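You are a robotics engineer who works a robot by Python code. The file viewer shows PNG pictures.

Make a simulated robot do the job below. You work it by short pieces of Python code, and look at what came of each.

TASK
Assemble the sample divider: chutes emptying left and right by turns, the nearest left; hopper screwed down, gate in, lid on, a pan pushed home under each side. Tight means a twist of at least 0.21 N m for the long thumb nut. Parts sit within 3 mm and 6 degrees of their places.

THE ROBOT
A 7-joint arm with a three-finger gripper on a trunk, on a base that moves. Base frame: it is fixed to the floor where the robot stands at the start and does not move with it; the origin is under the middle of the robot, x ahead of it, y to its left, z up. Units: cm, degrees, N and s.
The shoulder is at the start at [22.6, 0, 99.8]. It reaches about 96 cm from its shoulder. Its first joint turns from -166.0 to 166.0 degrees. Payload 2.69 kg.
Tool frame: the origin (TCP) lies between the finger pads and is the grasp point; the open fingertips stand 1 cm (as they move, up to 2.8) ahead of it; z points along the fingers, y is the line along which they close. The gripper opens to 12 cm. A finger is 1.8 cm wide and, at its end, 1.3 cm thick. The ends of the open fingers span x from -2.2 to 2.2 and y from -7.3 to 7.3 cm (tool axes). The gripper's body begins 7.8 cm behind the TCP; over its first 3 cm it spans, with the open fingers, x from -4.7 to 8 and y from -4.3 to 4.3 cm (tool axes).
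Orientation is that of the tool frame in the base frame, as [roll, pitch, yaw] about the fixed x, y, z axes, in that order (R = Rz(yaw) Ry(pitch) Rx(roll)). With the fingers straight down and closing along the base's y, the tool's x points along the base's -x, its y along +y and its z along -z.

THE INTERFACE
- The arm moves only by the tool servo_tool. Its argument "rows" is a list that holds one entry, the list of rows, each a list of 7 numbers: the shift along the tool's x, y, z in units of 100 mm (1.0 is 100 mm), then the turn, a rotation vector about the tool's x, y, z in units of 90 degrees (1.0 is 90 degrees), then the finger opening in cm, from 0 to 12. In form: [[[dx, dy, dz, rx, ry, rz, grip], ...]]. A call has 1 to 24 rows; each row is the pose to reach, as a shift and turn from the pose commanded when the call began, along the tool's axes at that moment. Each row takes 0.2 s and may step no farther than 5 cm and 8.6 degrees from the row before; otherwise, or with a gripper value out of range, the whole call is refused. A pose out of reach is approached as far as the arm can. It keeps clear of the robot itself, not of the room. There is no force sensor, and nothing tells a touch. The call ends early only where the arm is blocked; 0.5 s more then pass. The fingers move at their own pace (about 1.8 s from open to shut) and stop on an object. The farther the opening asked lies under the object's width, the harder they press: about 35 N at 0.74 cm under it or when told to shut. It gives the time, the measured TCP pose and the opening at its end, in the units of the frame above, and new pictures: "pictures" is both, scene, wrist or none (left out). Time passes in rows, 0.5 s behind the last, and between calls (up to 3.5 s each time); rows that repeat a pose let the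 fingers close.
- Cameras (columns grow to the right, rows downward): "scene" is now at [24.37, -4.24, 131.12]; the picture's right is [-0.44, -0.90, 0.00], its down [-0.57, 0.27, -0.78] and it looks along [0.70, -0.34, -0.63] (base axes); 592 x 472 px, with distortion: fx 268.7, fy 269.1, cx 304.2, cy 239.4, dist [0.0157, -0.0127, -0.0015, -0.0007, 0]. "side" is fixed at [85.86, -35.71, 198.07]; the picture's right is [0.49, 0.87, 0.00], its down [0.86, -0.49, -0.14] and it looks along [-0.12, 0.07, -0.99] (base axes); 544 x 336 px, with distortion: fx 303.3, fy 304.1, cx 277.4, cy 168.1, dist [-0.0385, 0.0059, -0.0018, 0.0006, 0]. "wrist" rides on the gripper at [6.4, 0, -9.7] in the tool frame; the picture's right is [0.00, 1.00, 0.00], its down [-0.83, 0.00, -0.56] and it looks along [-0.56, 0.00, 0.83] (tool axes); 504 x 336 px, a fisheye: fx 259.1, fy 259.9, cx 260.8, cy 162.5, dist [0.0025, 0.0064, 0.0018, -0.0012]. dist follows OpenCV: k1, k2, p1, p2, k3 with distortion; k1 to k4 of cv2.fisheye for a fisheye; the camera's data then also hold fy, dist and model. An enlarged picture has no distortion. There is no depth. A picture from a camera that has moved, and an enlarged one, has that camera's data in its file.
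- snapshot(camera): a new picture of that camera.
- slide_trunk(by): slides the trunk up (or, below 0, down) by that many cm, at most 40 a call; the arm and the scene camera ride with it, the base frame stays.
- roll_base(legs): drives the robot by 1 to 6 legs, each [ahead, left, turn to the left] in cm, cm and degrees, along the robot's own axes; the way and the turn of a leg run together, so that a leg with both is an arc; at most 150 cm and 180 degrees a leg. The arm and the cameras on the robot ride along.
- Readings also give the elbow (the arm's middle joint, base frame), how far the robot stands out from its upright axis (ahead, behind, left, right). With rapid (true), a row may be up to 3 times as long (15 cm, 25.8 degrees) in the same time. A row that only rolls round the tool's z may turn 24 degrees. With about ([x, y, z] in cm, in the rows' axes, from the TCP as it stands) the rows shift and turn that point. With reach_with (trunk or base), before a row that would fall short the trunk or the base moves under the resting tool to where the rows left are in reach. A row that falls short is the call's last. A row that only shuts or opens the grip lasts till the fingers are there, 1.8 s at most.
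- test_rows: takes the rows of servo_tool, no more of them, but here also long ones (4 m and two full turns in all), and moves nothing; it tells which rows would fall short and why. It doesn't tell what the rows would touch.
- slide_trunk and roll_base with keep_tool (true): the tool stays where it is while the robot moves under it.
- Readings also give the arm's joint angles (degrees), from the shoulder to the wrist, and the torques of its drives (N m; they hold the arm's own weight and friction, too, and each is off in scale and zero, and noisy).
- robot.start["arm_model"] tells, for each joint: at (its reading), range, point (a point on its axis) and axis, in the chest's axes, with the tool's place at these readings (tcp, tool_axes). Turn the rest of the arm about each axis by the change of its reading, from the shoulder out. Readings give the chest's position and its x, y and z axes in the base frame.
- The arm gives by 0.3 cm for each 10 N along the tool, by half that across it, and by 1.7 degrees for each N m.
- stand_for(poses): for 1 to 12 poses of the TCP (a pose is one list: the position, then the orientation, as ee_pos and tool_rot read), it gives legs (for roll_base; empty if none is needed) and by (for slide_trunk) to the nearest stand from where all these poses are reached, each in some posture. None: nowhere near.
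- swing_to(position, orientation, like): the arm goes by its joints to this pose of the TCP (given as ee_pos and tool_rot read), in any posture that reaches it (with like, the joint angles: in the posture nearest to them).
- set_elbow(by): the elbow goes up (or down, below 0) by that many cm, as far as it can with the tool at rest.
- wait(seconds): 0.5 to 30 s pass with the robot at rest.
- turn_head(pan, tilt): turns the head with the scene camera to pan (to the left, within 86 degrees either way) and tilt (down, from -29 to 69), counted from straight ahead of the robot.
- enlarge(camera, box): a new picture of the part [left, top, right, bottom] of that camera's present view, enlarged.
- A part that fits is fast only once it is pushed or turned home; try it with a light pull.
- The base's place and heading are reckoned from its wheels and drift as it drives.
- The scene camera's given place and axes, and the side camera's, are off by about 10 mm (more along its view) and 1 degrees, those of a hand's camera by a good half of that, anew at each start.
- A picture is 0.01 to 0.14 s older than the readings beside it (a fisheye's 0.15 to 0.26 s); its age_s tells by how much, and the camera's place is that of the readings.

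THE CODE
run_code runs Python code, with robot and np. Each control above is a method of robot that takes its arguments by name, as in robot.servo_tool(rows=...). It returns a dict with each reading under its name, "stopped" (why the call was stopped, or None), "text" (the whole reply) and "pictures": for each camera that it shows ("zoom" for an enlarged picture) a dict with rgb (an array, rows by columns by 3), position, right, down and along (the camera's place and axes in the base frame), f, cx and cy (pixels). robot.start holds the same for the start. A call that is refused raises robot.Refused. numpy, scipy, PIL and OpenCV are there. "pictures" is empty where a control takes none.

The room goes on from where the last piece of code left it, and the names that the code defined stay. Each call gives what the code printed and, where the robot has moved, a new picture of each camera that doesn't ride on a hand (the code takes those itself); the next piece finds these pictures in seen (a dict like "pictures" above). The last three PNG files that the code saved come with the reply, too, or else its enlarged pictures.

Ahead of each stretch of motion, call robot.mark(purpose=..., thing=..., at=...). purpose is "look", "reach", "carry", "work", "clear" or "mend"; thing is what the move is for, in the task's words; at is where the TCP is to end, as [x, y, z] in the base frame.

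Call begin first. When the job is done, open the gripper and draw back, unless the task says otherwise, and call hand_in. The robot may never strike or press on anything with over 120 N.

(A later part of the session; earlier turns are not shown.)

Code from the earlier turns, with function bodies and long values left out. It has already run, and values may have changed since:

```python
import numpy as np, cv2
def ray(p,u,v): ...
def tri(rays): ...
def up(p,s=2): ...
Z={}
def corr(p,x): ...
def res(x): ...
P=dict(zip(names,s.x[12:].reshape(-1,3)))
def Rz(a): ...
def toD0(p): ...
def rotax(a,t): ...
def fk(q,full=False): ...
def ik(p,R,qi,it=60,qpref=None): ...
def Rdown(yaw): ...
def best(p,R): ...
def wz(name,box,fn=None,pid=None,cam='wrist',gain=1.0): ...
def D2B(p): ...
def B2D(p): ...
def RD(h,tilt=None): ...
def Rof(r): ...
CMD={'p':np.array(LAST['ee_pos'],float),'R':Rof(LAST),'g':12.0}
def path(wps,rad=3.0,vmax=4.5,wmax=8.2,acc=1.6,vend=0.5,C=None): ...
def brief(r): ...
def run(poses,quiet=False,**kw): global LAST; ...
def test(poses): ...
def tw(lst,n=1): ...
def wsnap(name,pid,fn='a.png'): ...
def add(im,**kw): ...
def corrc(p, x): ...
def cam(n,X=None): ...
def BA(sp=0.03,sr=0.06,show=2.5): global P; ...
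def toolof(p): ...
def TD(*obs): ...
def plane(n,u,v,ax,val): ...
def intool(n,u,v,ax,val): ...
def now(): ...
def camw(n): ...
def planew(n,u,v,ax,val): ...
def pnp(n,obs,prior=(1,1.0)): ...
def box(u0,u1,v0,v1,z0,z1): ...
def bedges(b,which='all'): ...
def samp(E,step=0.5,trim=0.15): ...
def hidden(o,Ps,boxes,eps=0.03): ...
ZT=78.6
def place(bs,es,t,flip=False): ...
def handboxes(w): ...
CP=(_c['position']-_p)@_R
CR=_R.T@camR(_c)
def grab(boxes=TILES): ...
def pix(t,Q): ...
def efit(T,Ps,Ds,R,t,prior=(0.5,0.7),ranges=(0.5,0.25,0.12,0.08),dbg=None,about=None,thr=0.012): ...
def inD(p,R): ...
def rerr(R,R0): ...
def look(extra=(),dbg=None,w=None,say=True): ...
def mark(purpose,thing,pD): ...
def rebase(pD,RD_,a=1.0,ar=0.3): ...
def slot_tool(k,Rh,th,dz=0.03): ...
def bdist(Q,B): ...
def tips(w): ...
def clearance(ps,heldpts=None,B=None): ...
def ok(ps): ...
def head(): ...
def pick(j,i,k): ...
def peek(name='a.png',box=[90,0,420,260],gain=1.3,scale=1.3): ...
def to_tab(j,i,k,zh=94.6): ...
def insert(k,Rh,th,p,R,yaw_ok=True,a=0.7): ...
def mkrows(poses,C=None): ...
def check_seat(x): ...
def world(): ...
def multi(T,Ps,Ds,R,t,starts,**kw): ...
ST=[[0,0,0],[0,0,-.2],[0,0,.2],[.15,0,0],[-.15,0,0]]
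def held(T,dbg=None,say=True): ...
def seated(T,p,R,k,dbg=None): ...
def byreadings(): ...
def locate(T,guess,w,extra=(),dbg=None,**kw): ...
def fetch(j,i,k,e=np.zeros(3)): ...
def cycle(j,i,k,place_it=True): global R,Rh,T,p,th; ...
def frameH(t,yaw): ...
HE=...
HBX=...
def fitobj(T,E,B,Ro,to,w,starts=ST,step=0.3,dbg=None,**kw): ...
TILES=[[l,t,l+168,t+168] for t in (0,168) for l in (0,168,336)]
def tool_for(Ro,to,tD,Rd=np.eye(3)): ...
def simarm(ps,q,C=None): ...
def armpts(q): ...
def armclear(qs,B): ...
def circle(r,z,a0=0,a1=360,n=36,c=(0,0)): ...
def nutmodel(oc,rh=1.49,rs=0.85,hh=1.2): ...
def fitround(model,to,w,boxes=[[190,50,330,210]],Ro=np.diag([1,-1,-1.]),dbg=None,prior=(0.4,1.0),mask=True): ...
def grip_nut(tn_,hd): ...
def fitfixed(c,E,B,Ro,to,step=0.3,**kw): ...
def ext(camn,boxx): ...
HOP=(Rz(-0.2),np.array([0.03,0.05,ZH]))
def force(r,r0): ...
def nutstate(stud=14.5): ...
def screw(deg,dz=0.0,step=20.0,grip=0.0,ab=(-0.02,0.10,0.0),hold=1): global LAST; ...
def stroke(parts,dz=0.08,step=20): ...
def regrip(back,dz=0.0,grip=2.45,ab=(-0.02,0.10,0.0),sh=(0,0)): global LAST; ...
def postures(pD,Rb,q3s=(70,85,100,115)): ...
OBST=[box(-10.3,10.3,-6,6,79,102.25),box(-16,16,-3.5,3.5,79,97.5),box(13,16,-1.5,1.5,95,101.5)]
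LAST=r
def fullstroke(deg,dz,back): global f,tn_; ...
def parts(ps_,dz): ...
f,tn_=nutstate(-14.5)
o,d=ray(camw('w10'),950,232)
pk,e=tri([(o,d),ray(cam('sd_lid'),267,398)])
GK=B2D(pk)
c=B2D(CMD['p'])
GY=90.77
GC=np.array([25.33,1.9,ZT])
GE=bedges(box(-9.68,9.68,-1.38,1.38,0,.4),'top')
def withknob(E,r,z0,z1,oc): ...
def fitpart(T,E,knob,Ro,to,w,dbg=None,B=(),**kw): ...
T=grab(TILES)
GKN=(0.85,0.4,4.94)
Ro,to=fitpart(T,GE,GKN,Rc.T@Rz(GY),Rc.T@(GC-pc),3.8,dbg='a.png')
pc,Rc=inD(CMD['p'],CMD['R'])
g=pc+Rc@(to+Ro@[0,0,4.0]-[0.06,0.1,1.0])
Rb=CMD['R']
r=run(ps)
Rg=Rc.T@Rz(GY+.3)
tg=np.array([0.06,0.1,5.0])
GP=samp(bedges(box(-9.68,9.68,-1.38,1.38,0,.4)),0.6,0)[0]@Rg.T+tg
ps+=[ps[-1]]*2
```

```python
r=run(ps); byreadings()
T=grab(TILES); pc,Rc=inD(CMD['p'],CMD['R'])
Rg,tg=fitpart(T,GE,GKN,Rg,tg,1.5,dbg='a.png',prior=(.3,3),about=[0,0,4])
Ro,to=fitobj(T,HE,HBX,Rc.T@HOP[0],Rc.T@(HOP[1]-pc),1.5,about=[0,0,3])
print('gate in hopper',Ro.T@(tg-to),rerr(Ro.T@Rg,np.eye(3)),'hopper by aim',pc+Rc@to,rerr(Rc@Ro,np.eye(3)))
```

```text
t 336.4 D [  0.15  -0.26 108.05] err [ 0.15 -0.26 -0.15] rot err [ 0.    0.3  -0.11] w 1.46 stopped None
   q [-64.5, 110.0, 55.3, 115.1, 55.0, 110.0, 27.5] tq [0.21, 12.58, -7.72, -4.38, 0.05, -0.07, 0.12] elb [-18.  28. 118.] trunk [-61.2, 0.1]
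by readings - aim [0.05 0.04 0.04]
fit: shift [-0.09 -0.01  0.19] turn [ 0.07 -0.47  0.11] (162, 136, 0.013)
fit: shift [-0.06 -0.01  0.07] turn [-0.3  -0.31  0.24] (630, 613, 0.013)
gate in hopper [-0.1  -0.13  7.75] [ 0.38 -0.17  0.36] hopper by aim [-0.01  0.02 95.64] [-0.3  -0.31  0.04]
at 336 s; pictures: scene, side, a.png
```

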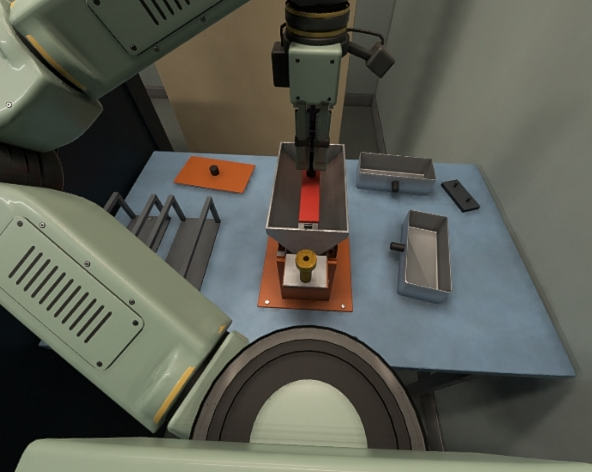

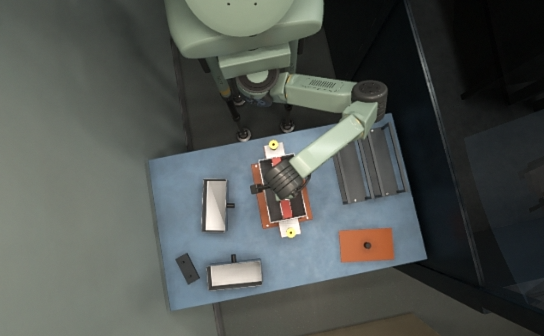

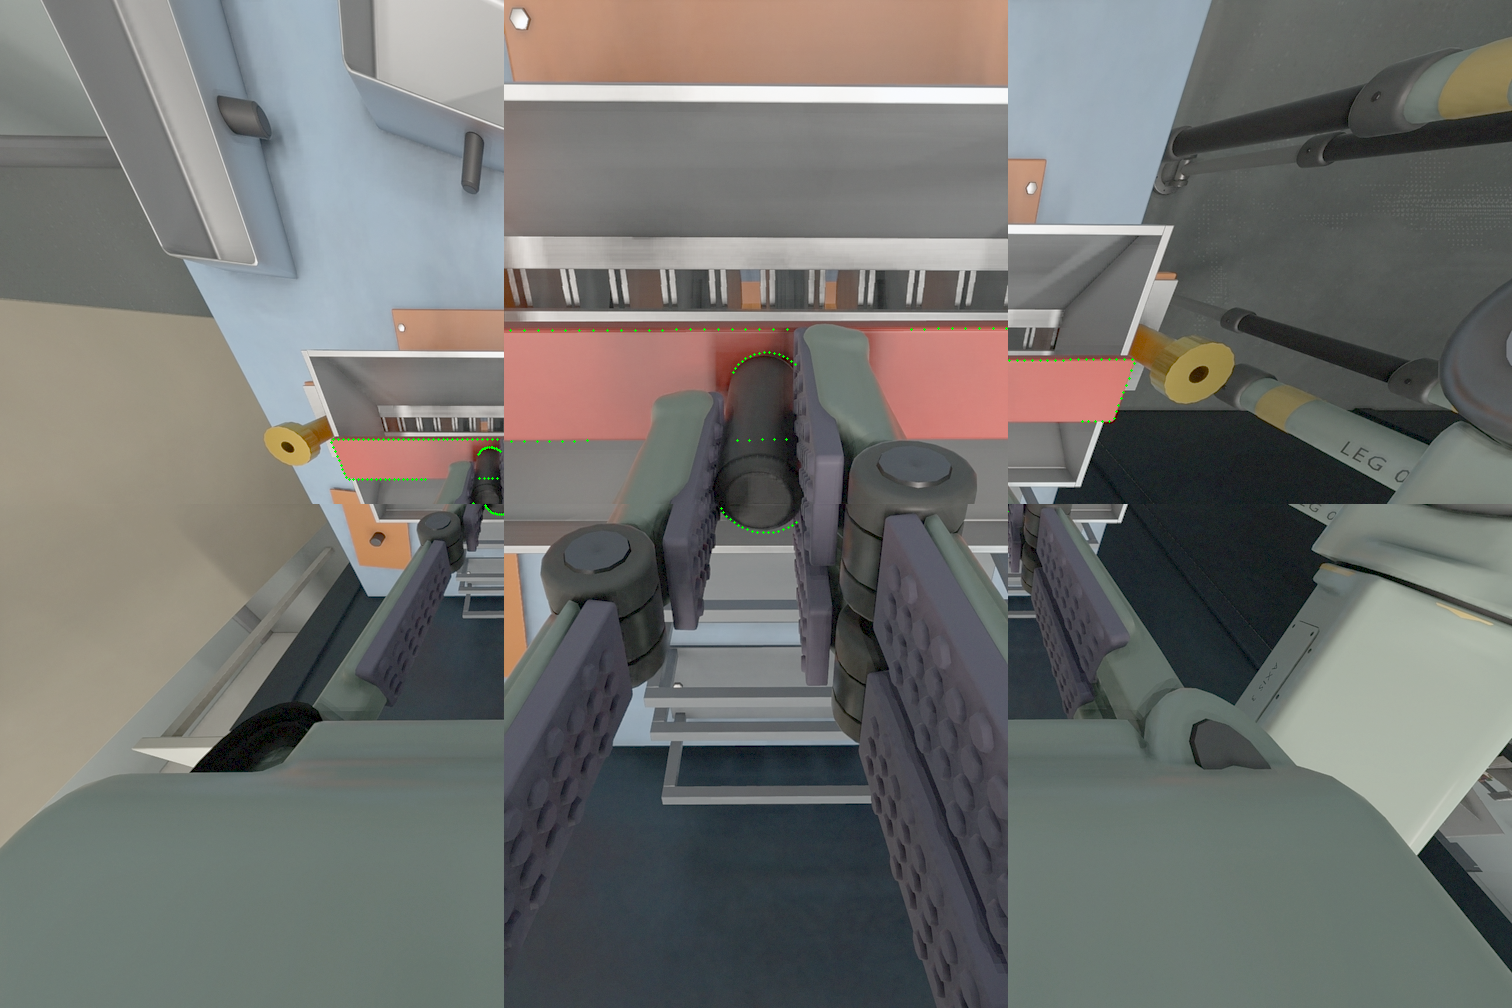

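```python
R0_=LAST; c=B2D(CMD['p'])+[0.1,0.13,0]; Rb=RD(269.7)
ps=path([(D2B(c+[0,0,-.6]),Rb,0,1),(D2B(c+[0,0,-6.2]),Rb,0,2),(D2B(c+[0,0,-7.47]),Rb,0,.6)],rad=[.2,.4],vend=.3); ps+=[ps[-1]]*2
r=run(ps); byreadings(); print(force(r,R0_))
T=grab(TILES); pc,Rc=inD(CMD['p'],CMD['R'])
Rg,tg=fitpart(T,GE,GKN,Rg,tg,1.5,prior=(.3,3),about=[0,0,4])
HE2=[e for e in HE if abs(e[0][1])>1.0 or abs(e[0][0])>10.01]
Ro,to=fitobj(T,HE2,HBX,Rc.T@HOP[0],Rc.T@(HOP[1]-pc),1.5,about=[0,0,3])
print('gate in hopper',Ro.T@(tg-to),rerr(Ro.T@Rg,np.eye(3))); wsnap('w12',12);
```

```text
t 338.3 D [  0.15   0.05 100.86] err [ 0.05 -0.08  0.13] rot err [ 0.1  -0.   -0.21] w 1.46 stopped None
   q [-68.1, 107.5, 63.4, 123.6, 60.3, 101.0, 28.6] tq [-0.33, 12.71, -7.92, -4.04, -0.16, -0.07, 0.1] elb [-19.  29. 116.] trunk [-61.2, 0.1]
by readings - aim [-0.06  0.11  0.23]
(array([ 1.87, -0.62, -0.13]), -0.02)
fit: shift [-0.02  0.05 -0.  ] turn [-0.82 -0.27 -0.16] (154, 135, 0.01)
fit: shift [-0.23 -0.07 -0.11] turn [-0.17 -0.52  0.43] (396, 400, 0.008)
gate in hopper [0.11 0.09 0.45] [-0.58 -0.23 -0.28]
at 338 s; pictures: scene, side, a.png
```

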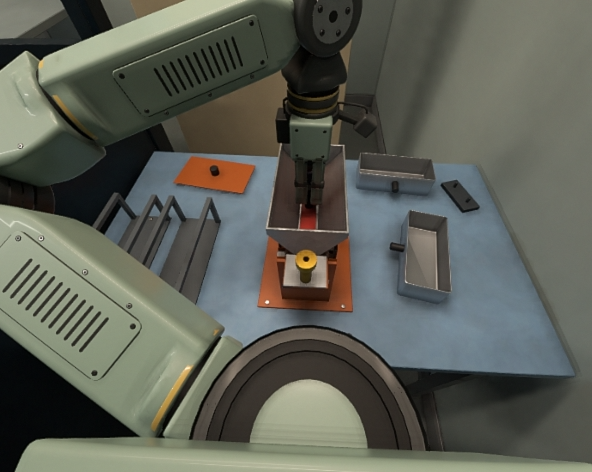

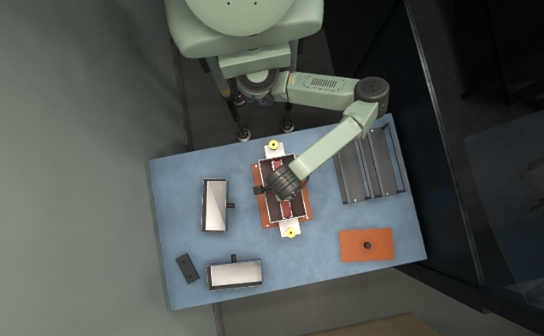

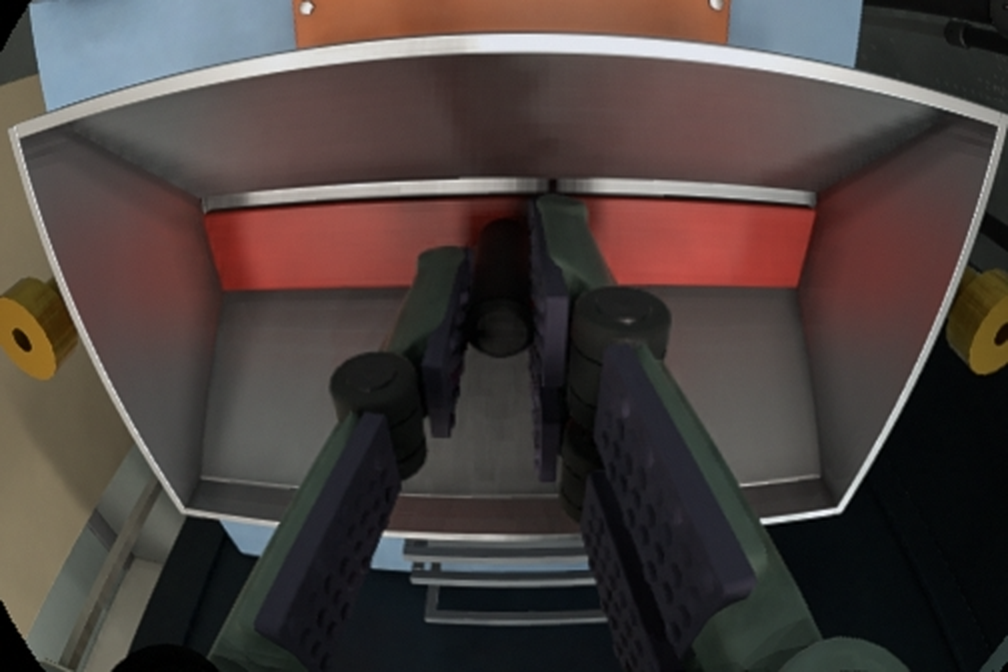

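```python
c=B2D(CMD['p'])+[-0.08,-0.07,-0.22]; Rb=CMD['R']
ps=[(D2B(c),Rb,0)]*2+[(D2B(c),Rb,3.6)]; r=run(ps,quiet=True)
mark('clear','gate',c+[0,0,6.5])
ps=path([(D2B(c+[0,0,6.5]),Rb,4.4,3)],vend=.6); ps+=[ps[-1]]; r=run(ps)
T=grab(TILES); pc,Rc=inD(CMD['p'],CMD['R'])
Ro,to=fitobj(T,HE2,HBX,Rc.T@HOP[0],Rc.T@(HOP[1]-pc),4.4,about=[0,0,3])
Rg,tg=fitpart(T,GE,GKN,Ro,to+Ro@[0,0,.28],4.4,prior=(.3,2),about=[0,0,0])
print('gate in hopper',Ro.T@(tg-to),rerr(Ro.T@Rg,np.eye(3))); peek('a.png',box=[90,20,430,200],scale=2)
```

```text
t 340.7 D [  0.11  -0.08 106.97] err [ 0.09 -0.14 -0.04] rot err [ 0.1  -0.   -0.21] w 4.34 stopped None
   q [-67.0, 111.8, 57.5, 116.8, 54.6, 106.2, 29.7] tq [0.34, 12.72, -7.89, -4.44, -0.12, -0.06, -0.04] elb [-19.  28. 119.] trunk [-61.2, 0.1]
fit: shift [-0.01 -0.05  0.03] turn [-0.28 -0.26  0.44] (601, 502, 0.012)
fit: shift [ 0.14 -0.23  0.91] turn [ 2.07 -2.99 -0.71] (228, 177, 0.008)
gate in hopper [ 0.14 -0.23  1.18] [ 2.07 -2.99 -0.71]
at 341 s; pictures: scene, side, a.png
```

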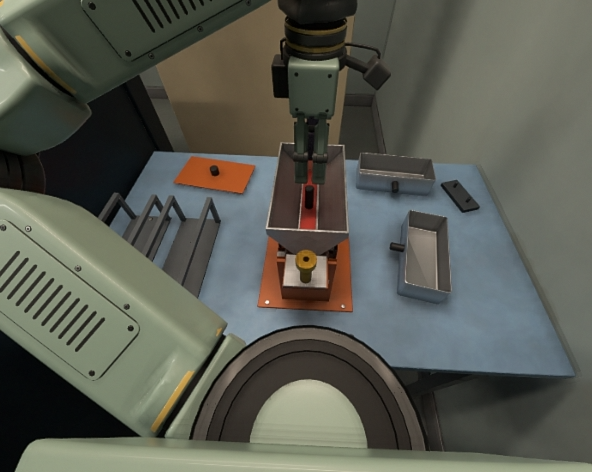

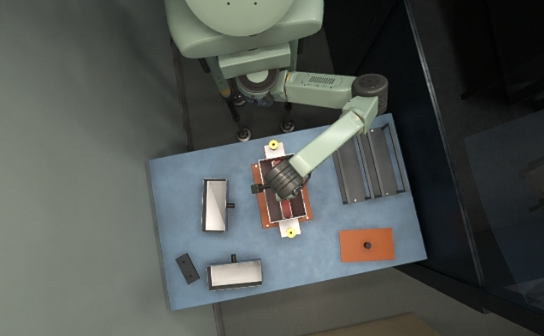

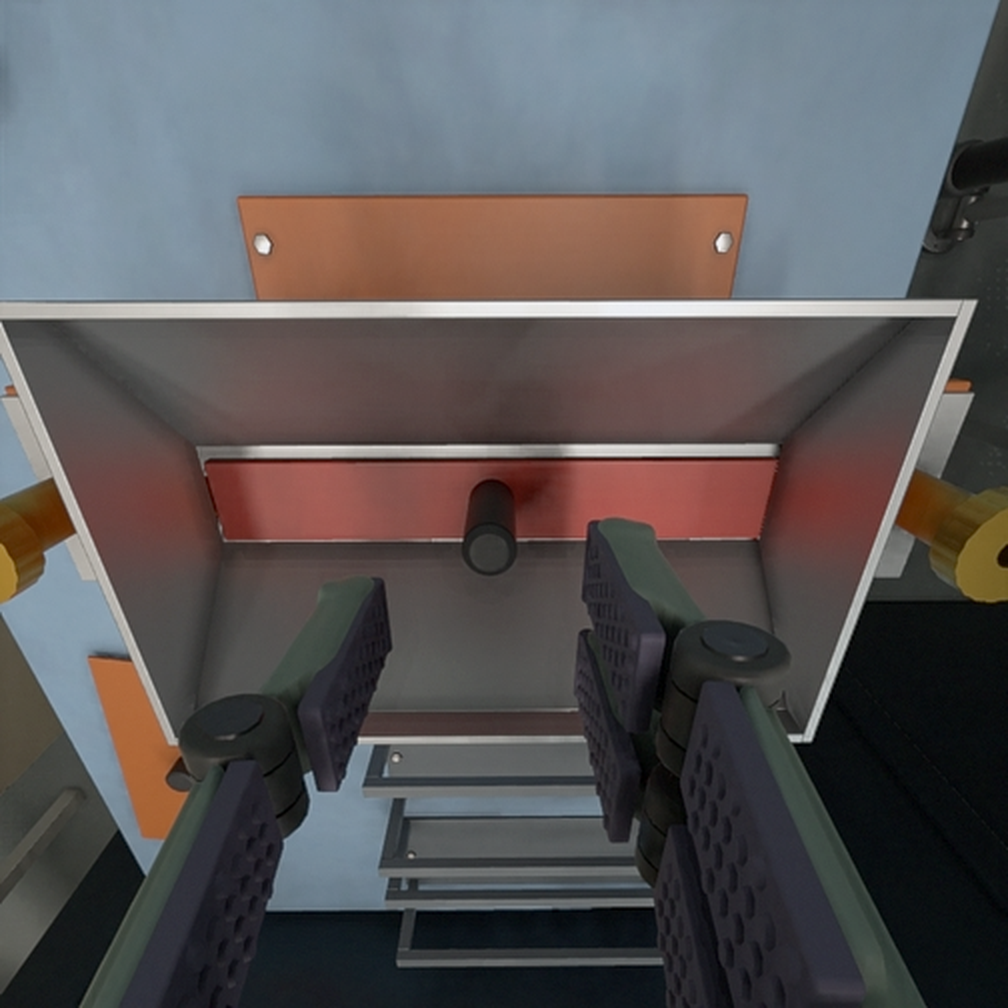

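```python
wz('w13',[90,20,430,200],None,13)
def inobj(n,u,v,Ro,to,ax,val):
    p=Z[n]; d=CR@np.array([(u-p['cx'])/p['f'],(v-p['cy'])/p['f'],1]); o=Ro.T@(CP-to); d=Ro.T@d; return o+d*(val-o[ax])/d[ax]
print('gate',[np.round(inobj('w13',u,v,Ro,to,2,.68),2).tolist() for u,v in [(207,463),(777,460),(760,538),(226,540)]])
print('floor',[np.round(inobj('w13',u,v,Ro,to,2,.28),2).tolist() for u,v in [(197,446),(782,445)]])
print('knob top',inobj('w13',490,549,Ro,to,1,0.0),inobj('w13',490,549,Ro,to,2,5.22))
wz('s13',[285,160,335,235],'a.png',8,cam='scene',gain=1.3)
wz('w13b',[160,60,360,130],'b.png',13,gain=1.3);
```

```text
gate [[9.53, -1.26, 0.68], [-9.73, -1.28, 0.68], [-9.83, 1.49, 0.68], [9.64, 1.47, 0.68]]
floor [[9.91, -1.71, 0.28], [-9.96, -1.67, 0.28]]
knob top [-0.06  0.    5.22] [-0.06  0.    5.22]
at 341 s; pictures: a.png, b.png
```

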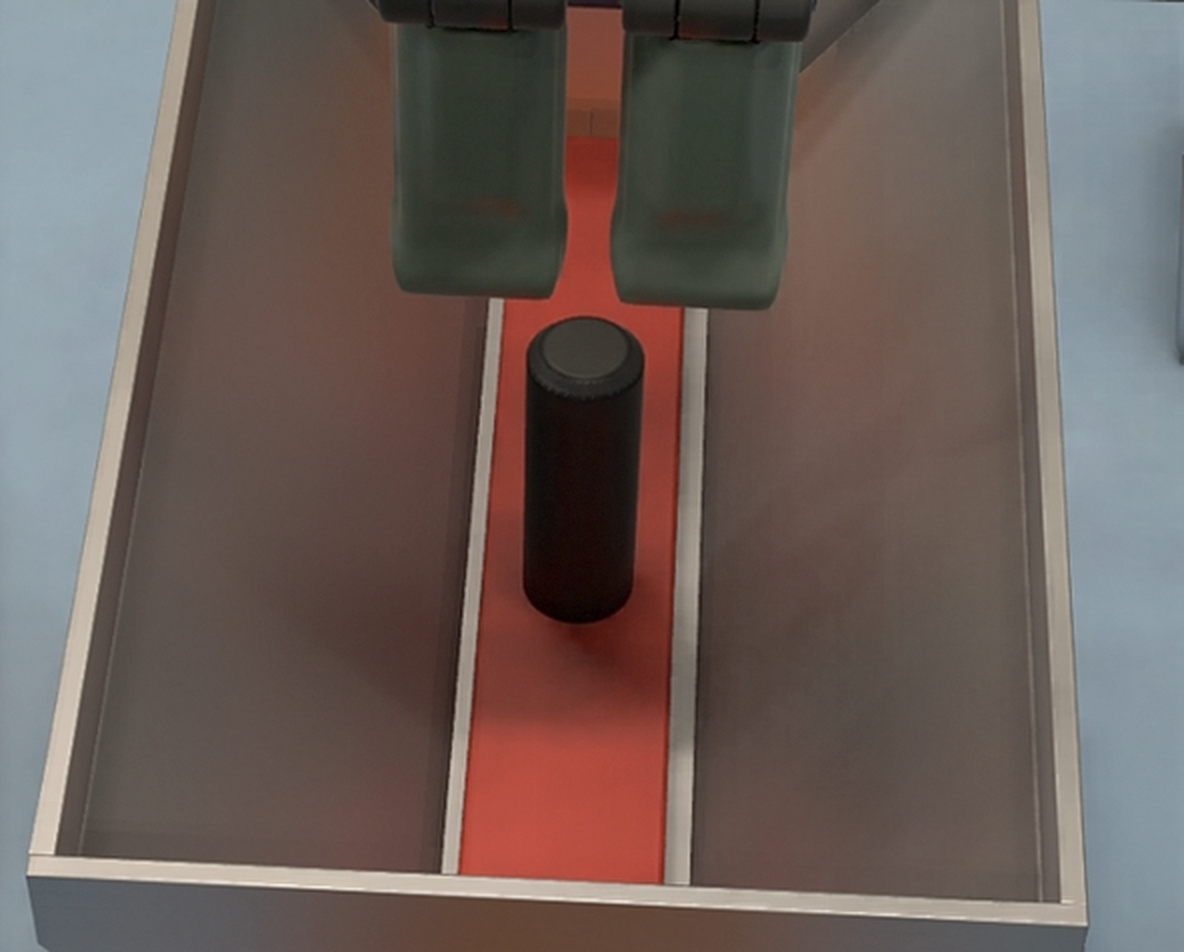

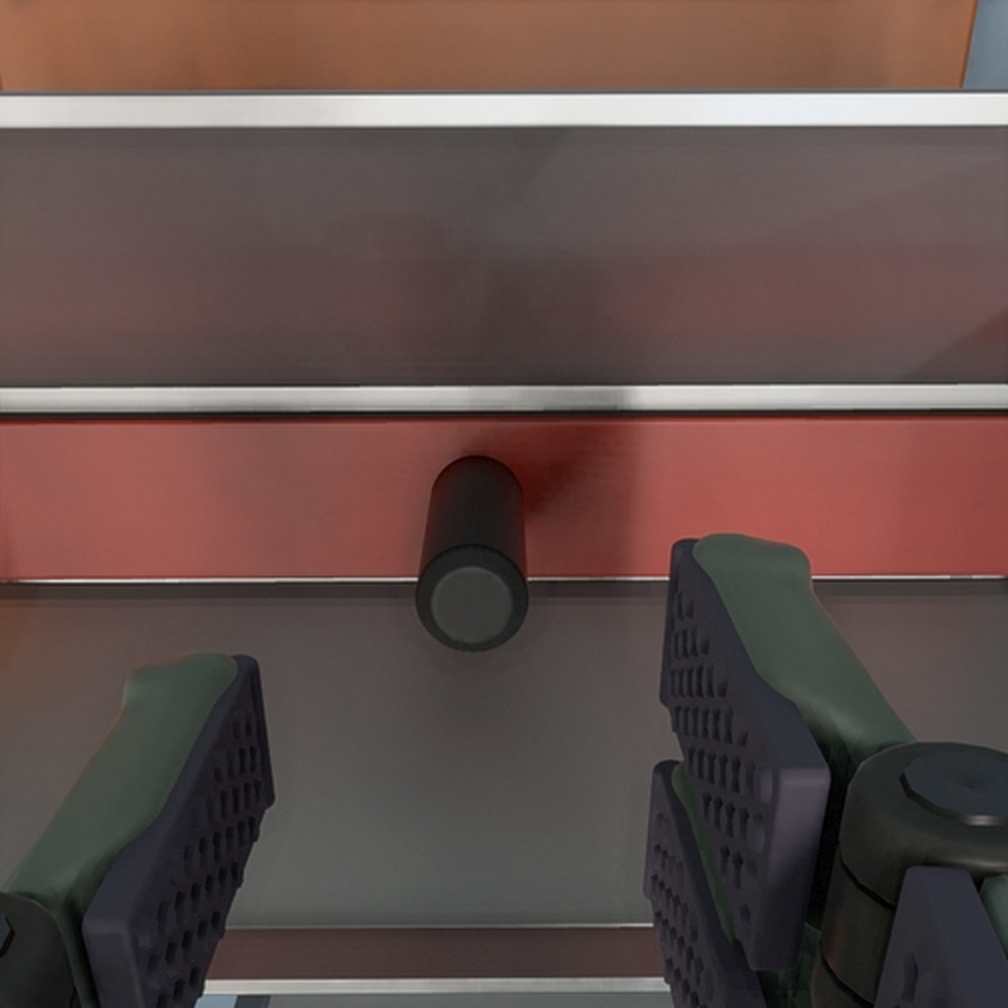

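```python
LC=np.array([26.83,28.42,ZT]); LY=81.5
mark('reach','lid',LC+[0,0,3.55])
ps=path([(D2B([10,14,106]),RD(305),4.6),(D2B(LC+[-.5,-.5,15]),RD(270+LY),4.6),(D2B(LC+[0,0,7.5]),RD(270+LY),4.6,3)],rad=[6,3]); ps+=[ps[-1]]*2
print(len(ps),clearance(ps,None,OBST)); ok(ps)
r=run(ps); print(armclear([r['joint angles']],OBST))
LE=bedges(box(-10.36,10.36,-6.05,6.05,0,.8),'top'); LKN=(1.2,0.8,2.9)
T=grab(TILES); pc,Rc=inD(CMD['p'],CMD['R'])
Rl,tl=fitpart(T,LE,LKN,Rc.T@Rz(LY),Rc.T@(LC-pc),4.6,dbg='a.png'); print(pc+Rc@tl,rerr(Rc@Rl,Rz(LY)))
```

```text
17 [2.1, 2.0, 1.8, 1.6, 1.5, 3.0, 5.3, 8.4, 9.0, 9.0, 9.0, 9.0, 9.0, 9.0, 9.0, 9.0, 9.0]
t 344.2 D [26.94 28.22 86.18] err [ 0.11 -0.2   0.08] rot err [ 0.03  0.2  -0.21] w 4.48 stopped None
   q [-50.1, 97.8, 94.4, 50.5, 81.3, 91.8, 9.1] tq [-0.82, 24.71, -7.7, -1.21, -0.01, -0.08, 0.04] elb [ -9.  24. 108.] trunk [-61.2, 0.1]
[7.9]
fit: shift [ 0.03 -0.06 -0.02] turn [ 0.12 -0.2   0.49] (241, 202, 0.011)
[26.89 28.44 78.57] [0.21 0.09 0.49]
at 344 s; pictures: scene, side, a.png
```

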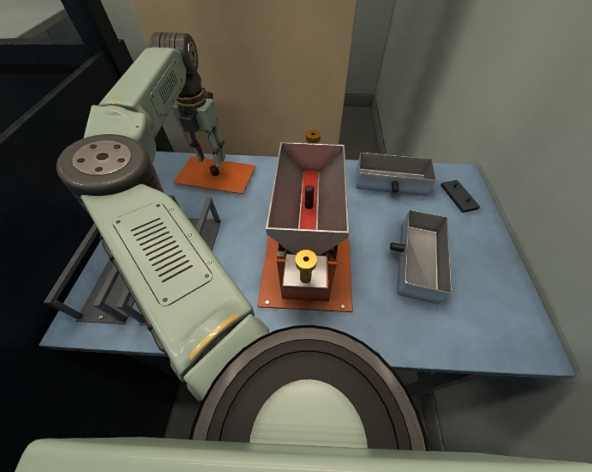

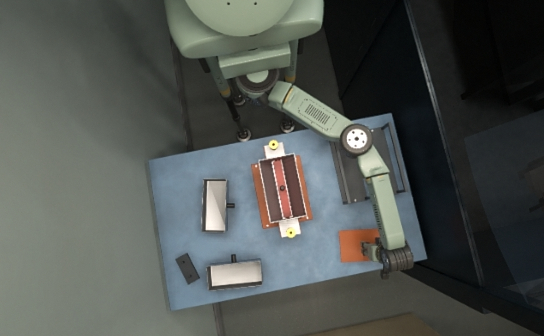

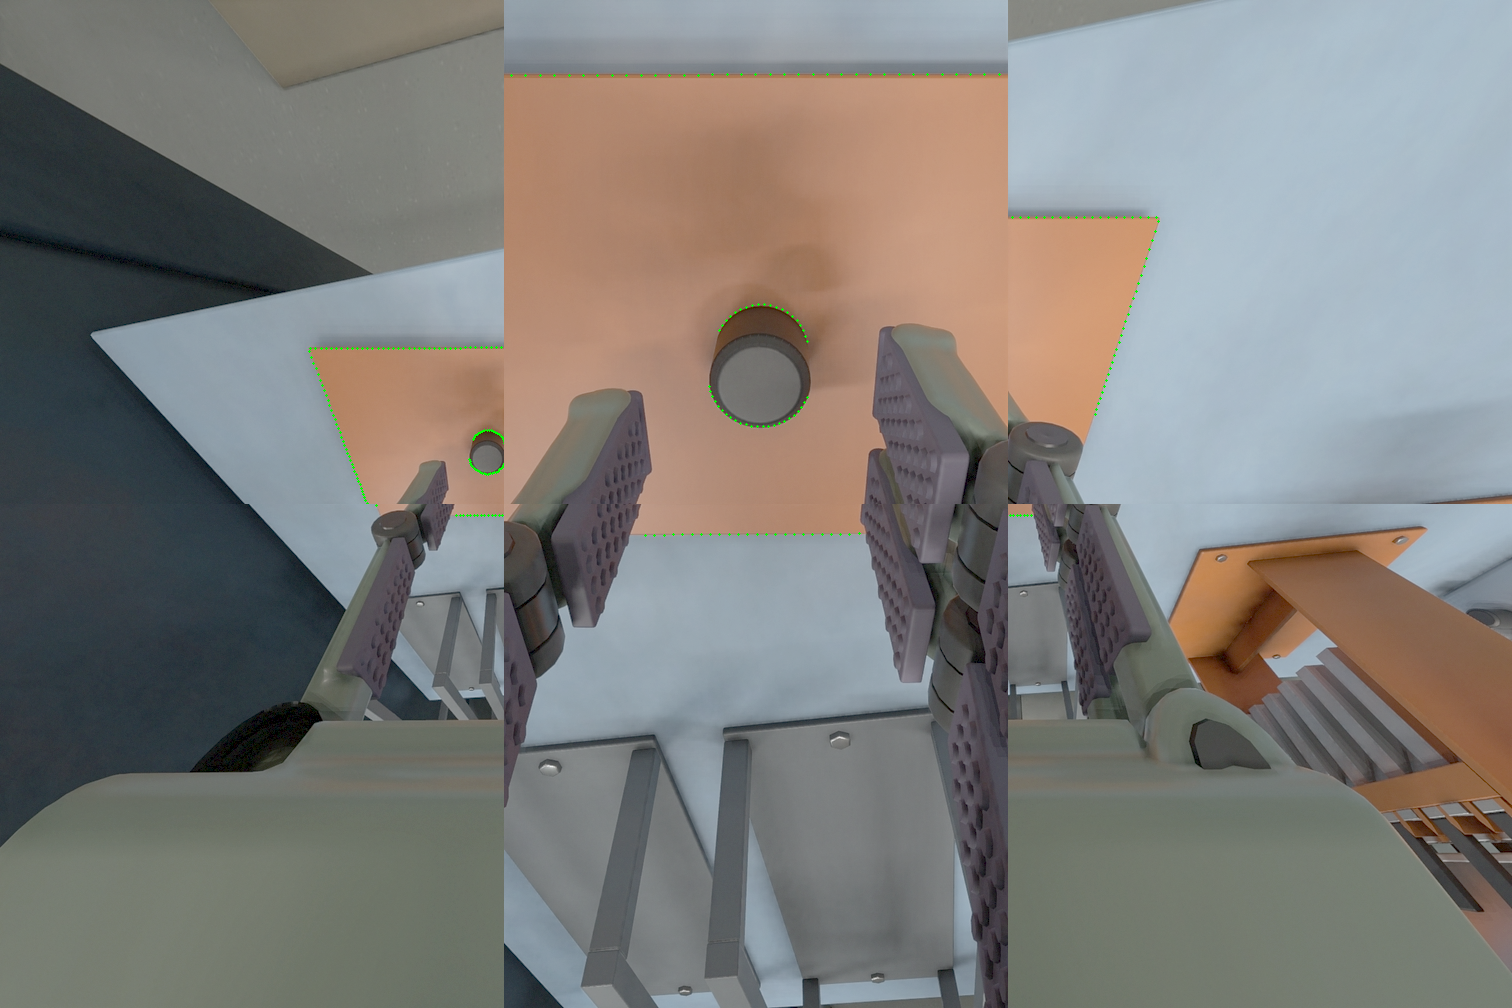

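```python
pc,Rc=inD(CMD['p'],CMD['R']); g=pc+Rc@(tl+Rl@[0,0,2.0]-[0.06,0.1,1.6]); Rb=CMD['R']
ps=path([(D2B(g),Rb,3.5,1.5)]); ps+=[ps[-1],(ps[-1][0],Rb,0.0)]
r=run(ps); assert 1.9<r['width']<2.5
mark('carry','lid',[0,0,105.4])
tl=np.array([0.06,0.1,3.6]); LP=samp(bedges(box(-10.36,10.36,-6.05,6.05,0,.8)),0.6,0)[0]@Rl.T+tl
ps=path([(D2B(g+[-.5,0,8]),Rb,0,3),(D2B([19,23,108.3]),RD(332),0),(D2B([0,0,108.3]),RD(270),0),(D2B([0,0,106.8]),RD(270),0,1.2)],rad=[3,4,.7],vend=.4,acc=1.3); ps+=[ps[-1]]*2
cl=clearance(ps,LP,OBST); print(len(ps),cl); ok(ps); assert min(cl)>0.7 and len(ps)<=24
r=run(ps); byreadings()
T=grab(TILES); pc,Rc=inD(CMD['p'],CMD['R'])
Rl,tl=fitpart(T,LE,LKN,Rl,tl,2.2,dbg='a.png',prior=(.3,3),about=[0,0,2])
print('lid by aim',pc+Rc@tl,rerr(Rc@Rl,np.eye(3)))
wz('s14',[255,130,360,265],'b.png',8,cam='scene'); wz('sd14',[245,138,325,242],'c.png',None,cam='side');
```

```text
t 346.3 D [27.04 28.45 82.46] err [ 0.18 -0.09  0.29] rot err [ 0.24  0.27 -0.11] w 2.31 stopped None
   q [-50.4, 95.0, 95.8, 51.1, 82.7, 88.9, 8.9] tq [-0.68, 24.87, -7.87, -1.66, 0.11, 0.0, 0.09] elb [ -9.  25. 106.] trunk [-61.2, 0.1]
20 [9.0, 9.0, 9.0, 9.0, 9.0, 9.0, 9.0, 8.9, 5.5, 2.5, 2.4, 2.4, 2.4, 2.4, 2.4, 2.4, 1.8, 0.9, 0.9, 0.9]
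t 350.4 D [ -0.02  -0.01 106.63] err [-0.02 -0.01 -0.17] rot err [0.3  0.   0.09] w 2.31 stopped None
   q [-67.4, 112.0, 58.0, 117.4, 54.7, 105.6, 29.4] tq [-0.45, 12.55, -8.52, -5.04, -0.08, 0.01, 0.1] elb [-19.  28. 119.] trunk [-61.2, 0.1]
by readings - aim [-0.16  0.16 -0.07]
fit: shift [ 0.04  0.02 -0.19] turn [-0.34  0.3  -0.24] (182, 183, 0.006)
lid by aim [ -0.07  -0.05 103.  ] [-0.22  0.1   0.25]
at 350 s; pictures: scene, side, a.png, b.png, c.png
```

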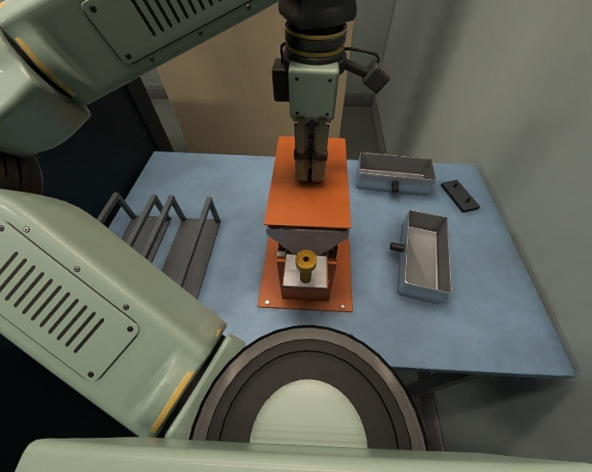

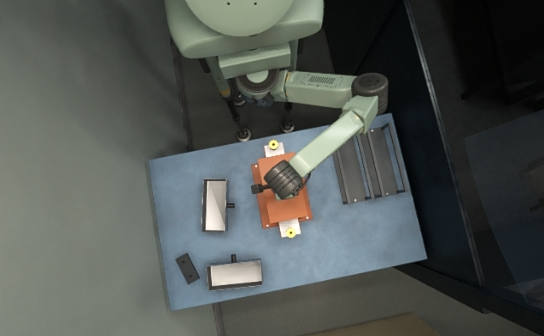

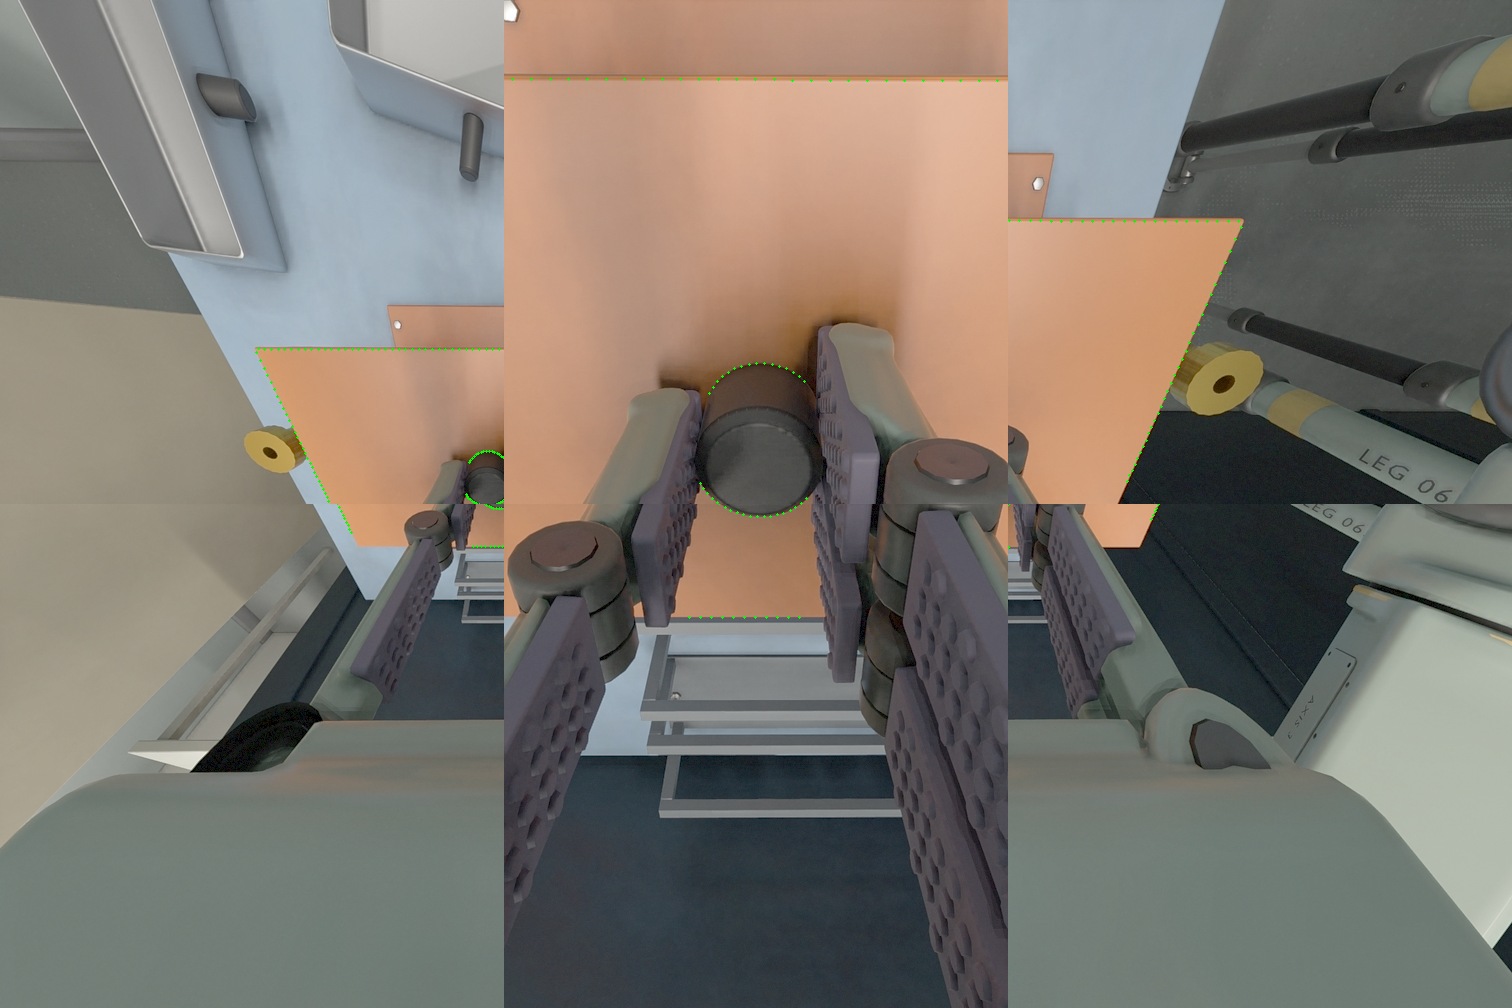

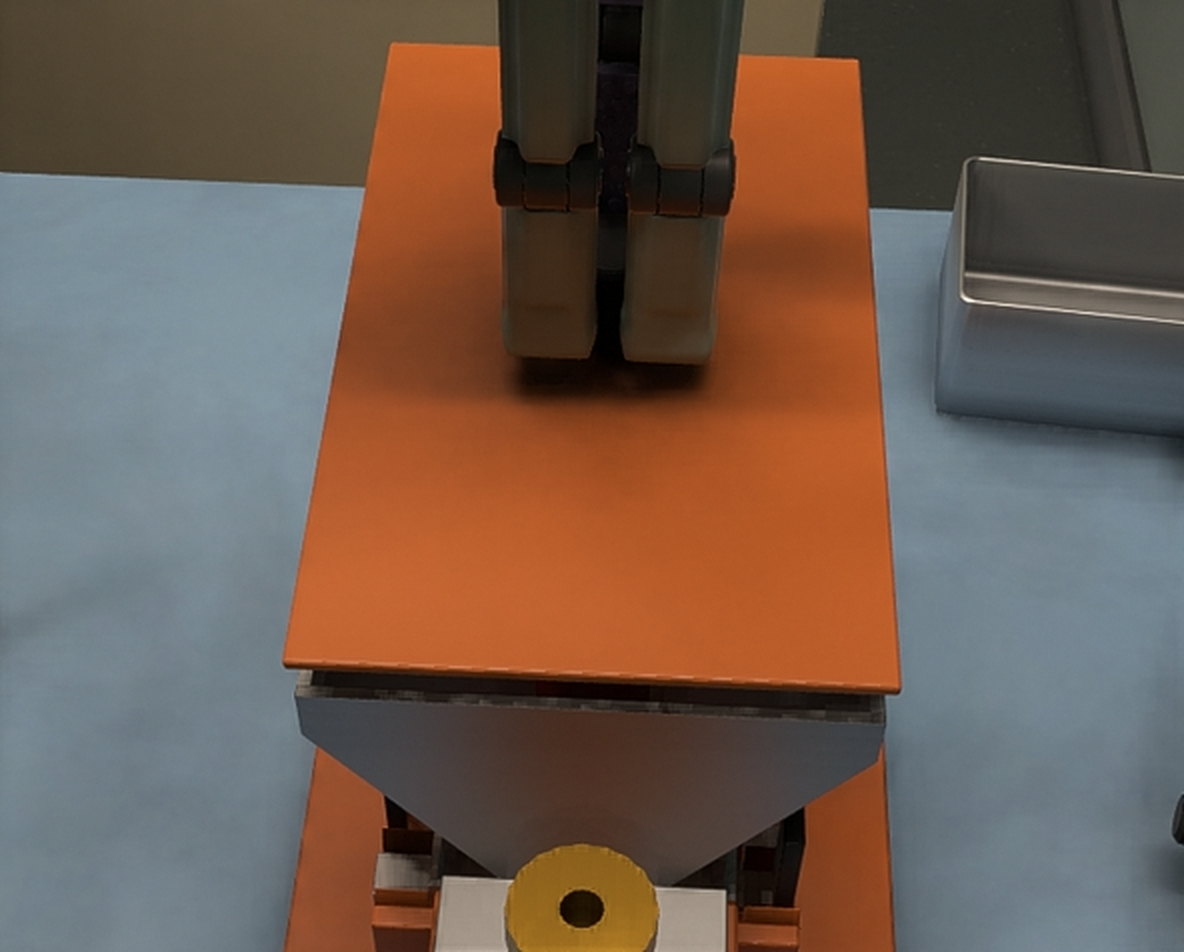

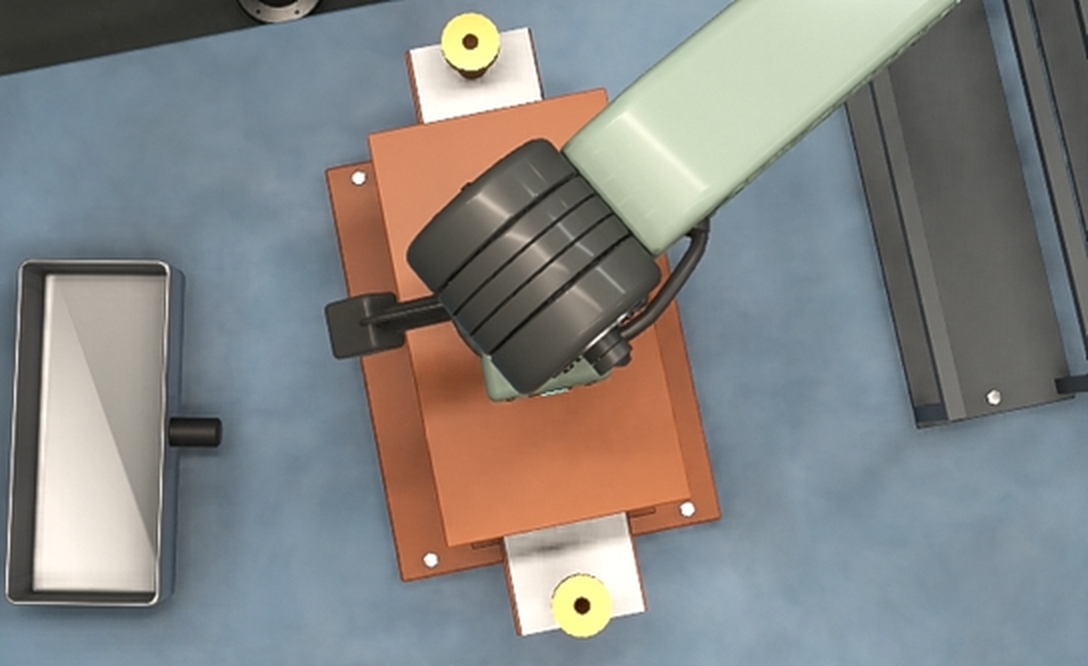

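```python
cs=[TD(('sd14',a,b),('s14',c,d)) for a,b,c,d in [(369,134,901,686),(604,89,284,659),(690,499,391,43),(449,546,859,60)]]
for c in cs: print(c)
Q=np.array([c[0] for c in cs]); print('centre',Q.mean(0),'yaw',np.degrees(np.arctan2((Q[2]+Q[3]-Q[0]-Q[1])[1],(Q[2]+Q[3]-Q[0]-Q[1])[0])))
print('rim near',plane('s14',295,696,2,102.22),plane('s14',886,724,2,102.22),'nuts',plane('sd14',470,42,2,101.45),plane('sd14',581,605,2,101.45),TD(('sd14',470,42),('s14',582,908)))
print('ears',plane('sd14',524,634,2,95.82),plane('sd14',643,611,2,95.82),plane('sd14',527,29,2,95.82),plane('sd14',409,52,2,95.82))
```

```text
(array([-10.43,  -5.99, 103.87]), array([0.04, 0.04]))
(array([-10.42,   6.07, 103.78]), array([0.03, 0.03]))
(array([ 10.33,   6.17, 103.66]), array([0.04, 0.04]))
(array([ 10.29,  -5.92, 103.75]), array([0.05, 0.05]))
centre [ -0.06   0.08 103.77] yaw 0.2473104236498833
rim near [-10.14   6.09 102.22] [-10.12  -5.99 102.22] nuts [-14.56  -0.05 101.45] [ 14.5   -0.06 101.45] (array([-14.51,  -0.04, 101.65]), array([0.02, 0.02]))
ears [15.88 -3.16 95.82] [15.92  3.21 95.82] [-15.83   3.27  95.82] [-15.82  -3.29  95.82]
at 350 s; pictures: none, as the robot has not moved
```

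```python
R0_=LAST; c=B2D(CMD['p'])+[0.09,-0.05,0]; Rb=RD(269.8)
ps=path([(D2B(c+[0,0,-.3]),Rb,0,.4),(D2B(c+[0,0,-1.75]),Rb,0,.35)],rad=.1,vend=.25); ps+=[ps[-1]]*2
r=run(ps); byreadings(); print(force(r,R0_))
wz('s14',[258,215,356,255],'a.png',8,cam='scene',gain=1.3); wz('sd14',[245,138,325,242],'b.png',None,cam='side');
```

```text
t 351.9 D [  0.18  -0.02 105.59] err [0.09 0.03 0.54] rot err [ 0.3  -0.1  -0.41] w 2.31 stopped None
   q [-67.1, 111.1, 59.1, 118.4, 56.0, 104.8, 29.5] tq [0.31, 10.5, -4.44, -0.62, -0.48, -0.74, -0.07] elb [-19.  28. 118.] trunk [-61.2, 0.1]
by readings - aim [-0.04  0.11  0.65]
(array([ 3.26,  3.55, 17.73]), -0.17)
at 352 s; pictures: scene, side, a.png, b.png
```

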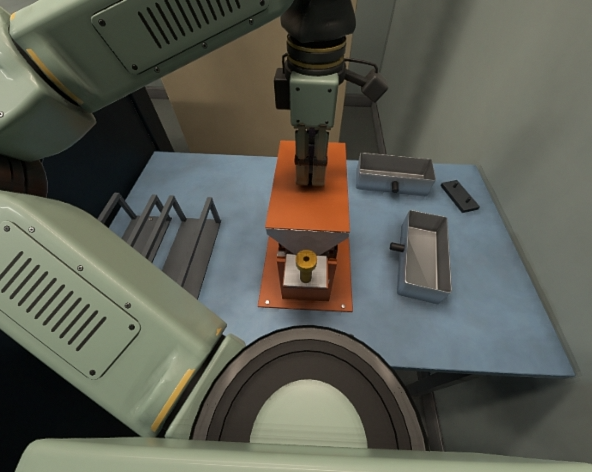

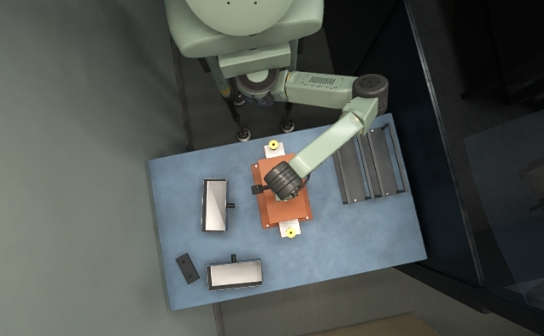

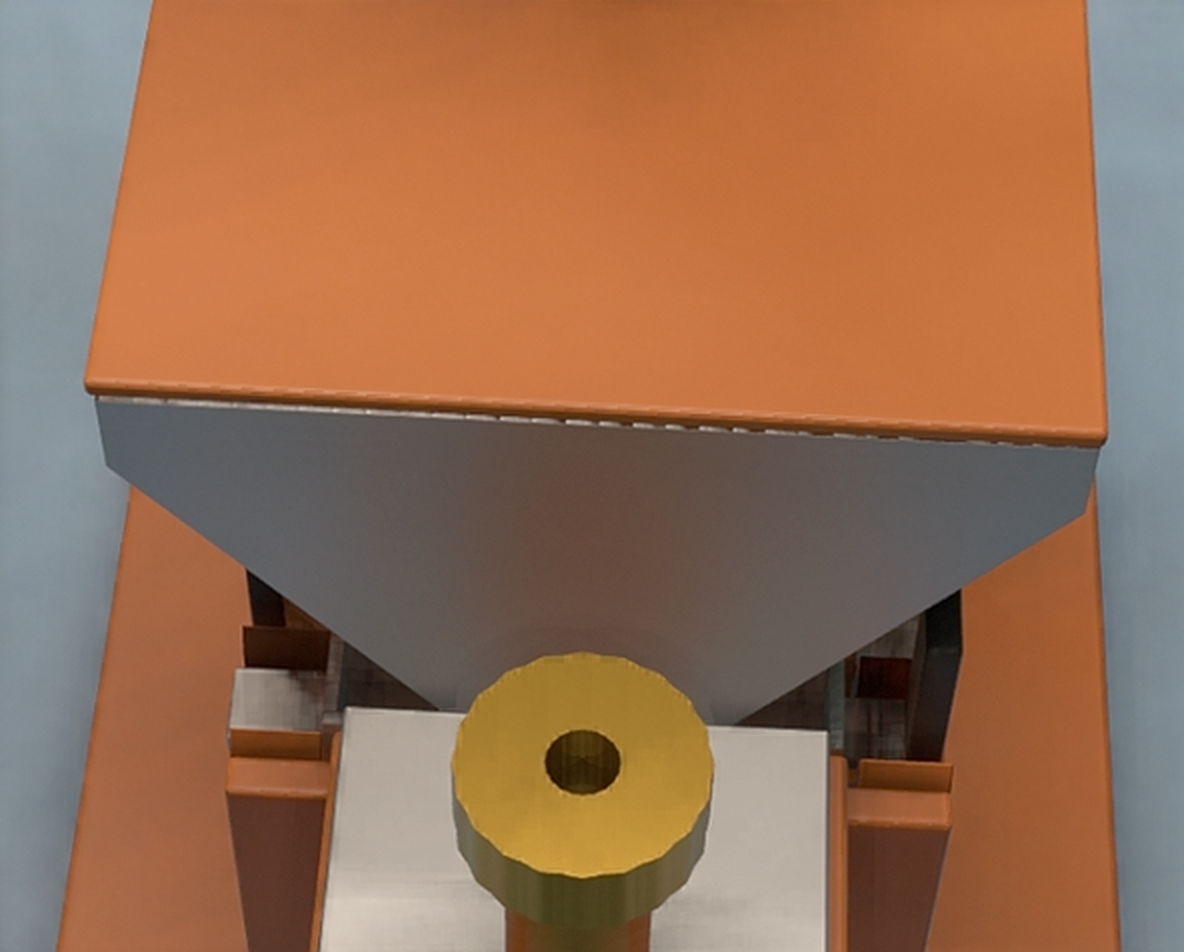

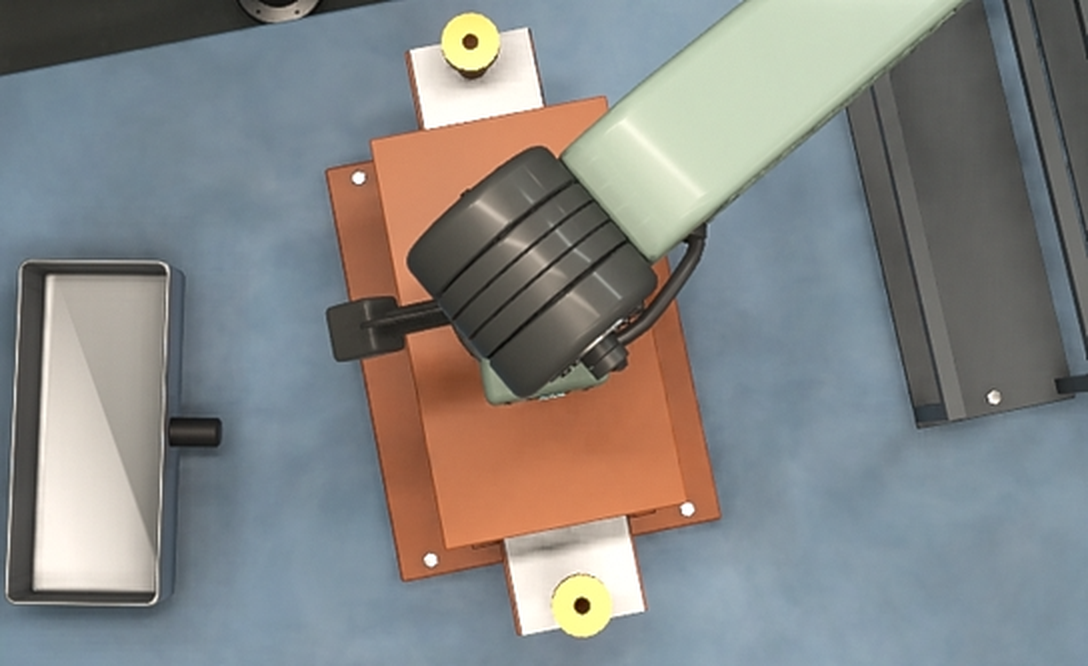

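```python
wz('s15a',[260,218,284,240],'a.png',8,cam='scene',gain=1.3); wz('s15b',[332,220,356,242],'b.png',8,cam='scene',gain=1.3)
wz('s15',[255,130,360,265],'c.png',8,cam='scene');
```

```text
at 352 s; pictures: a.png, b.png, c.png
```

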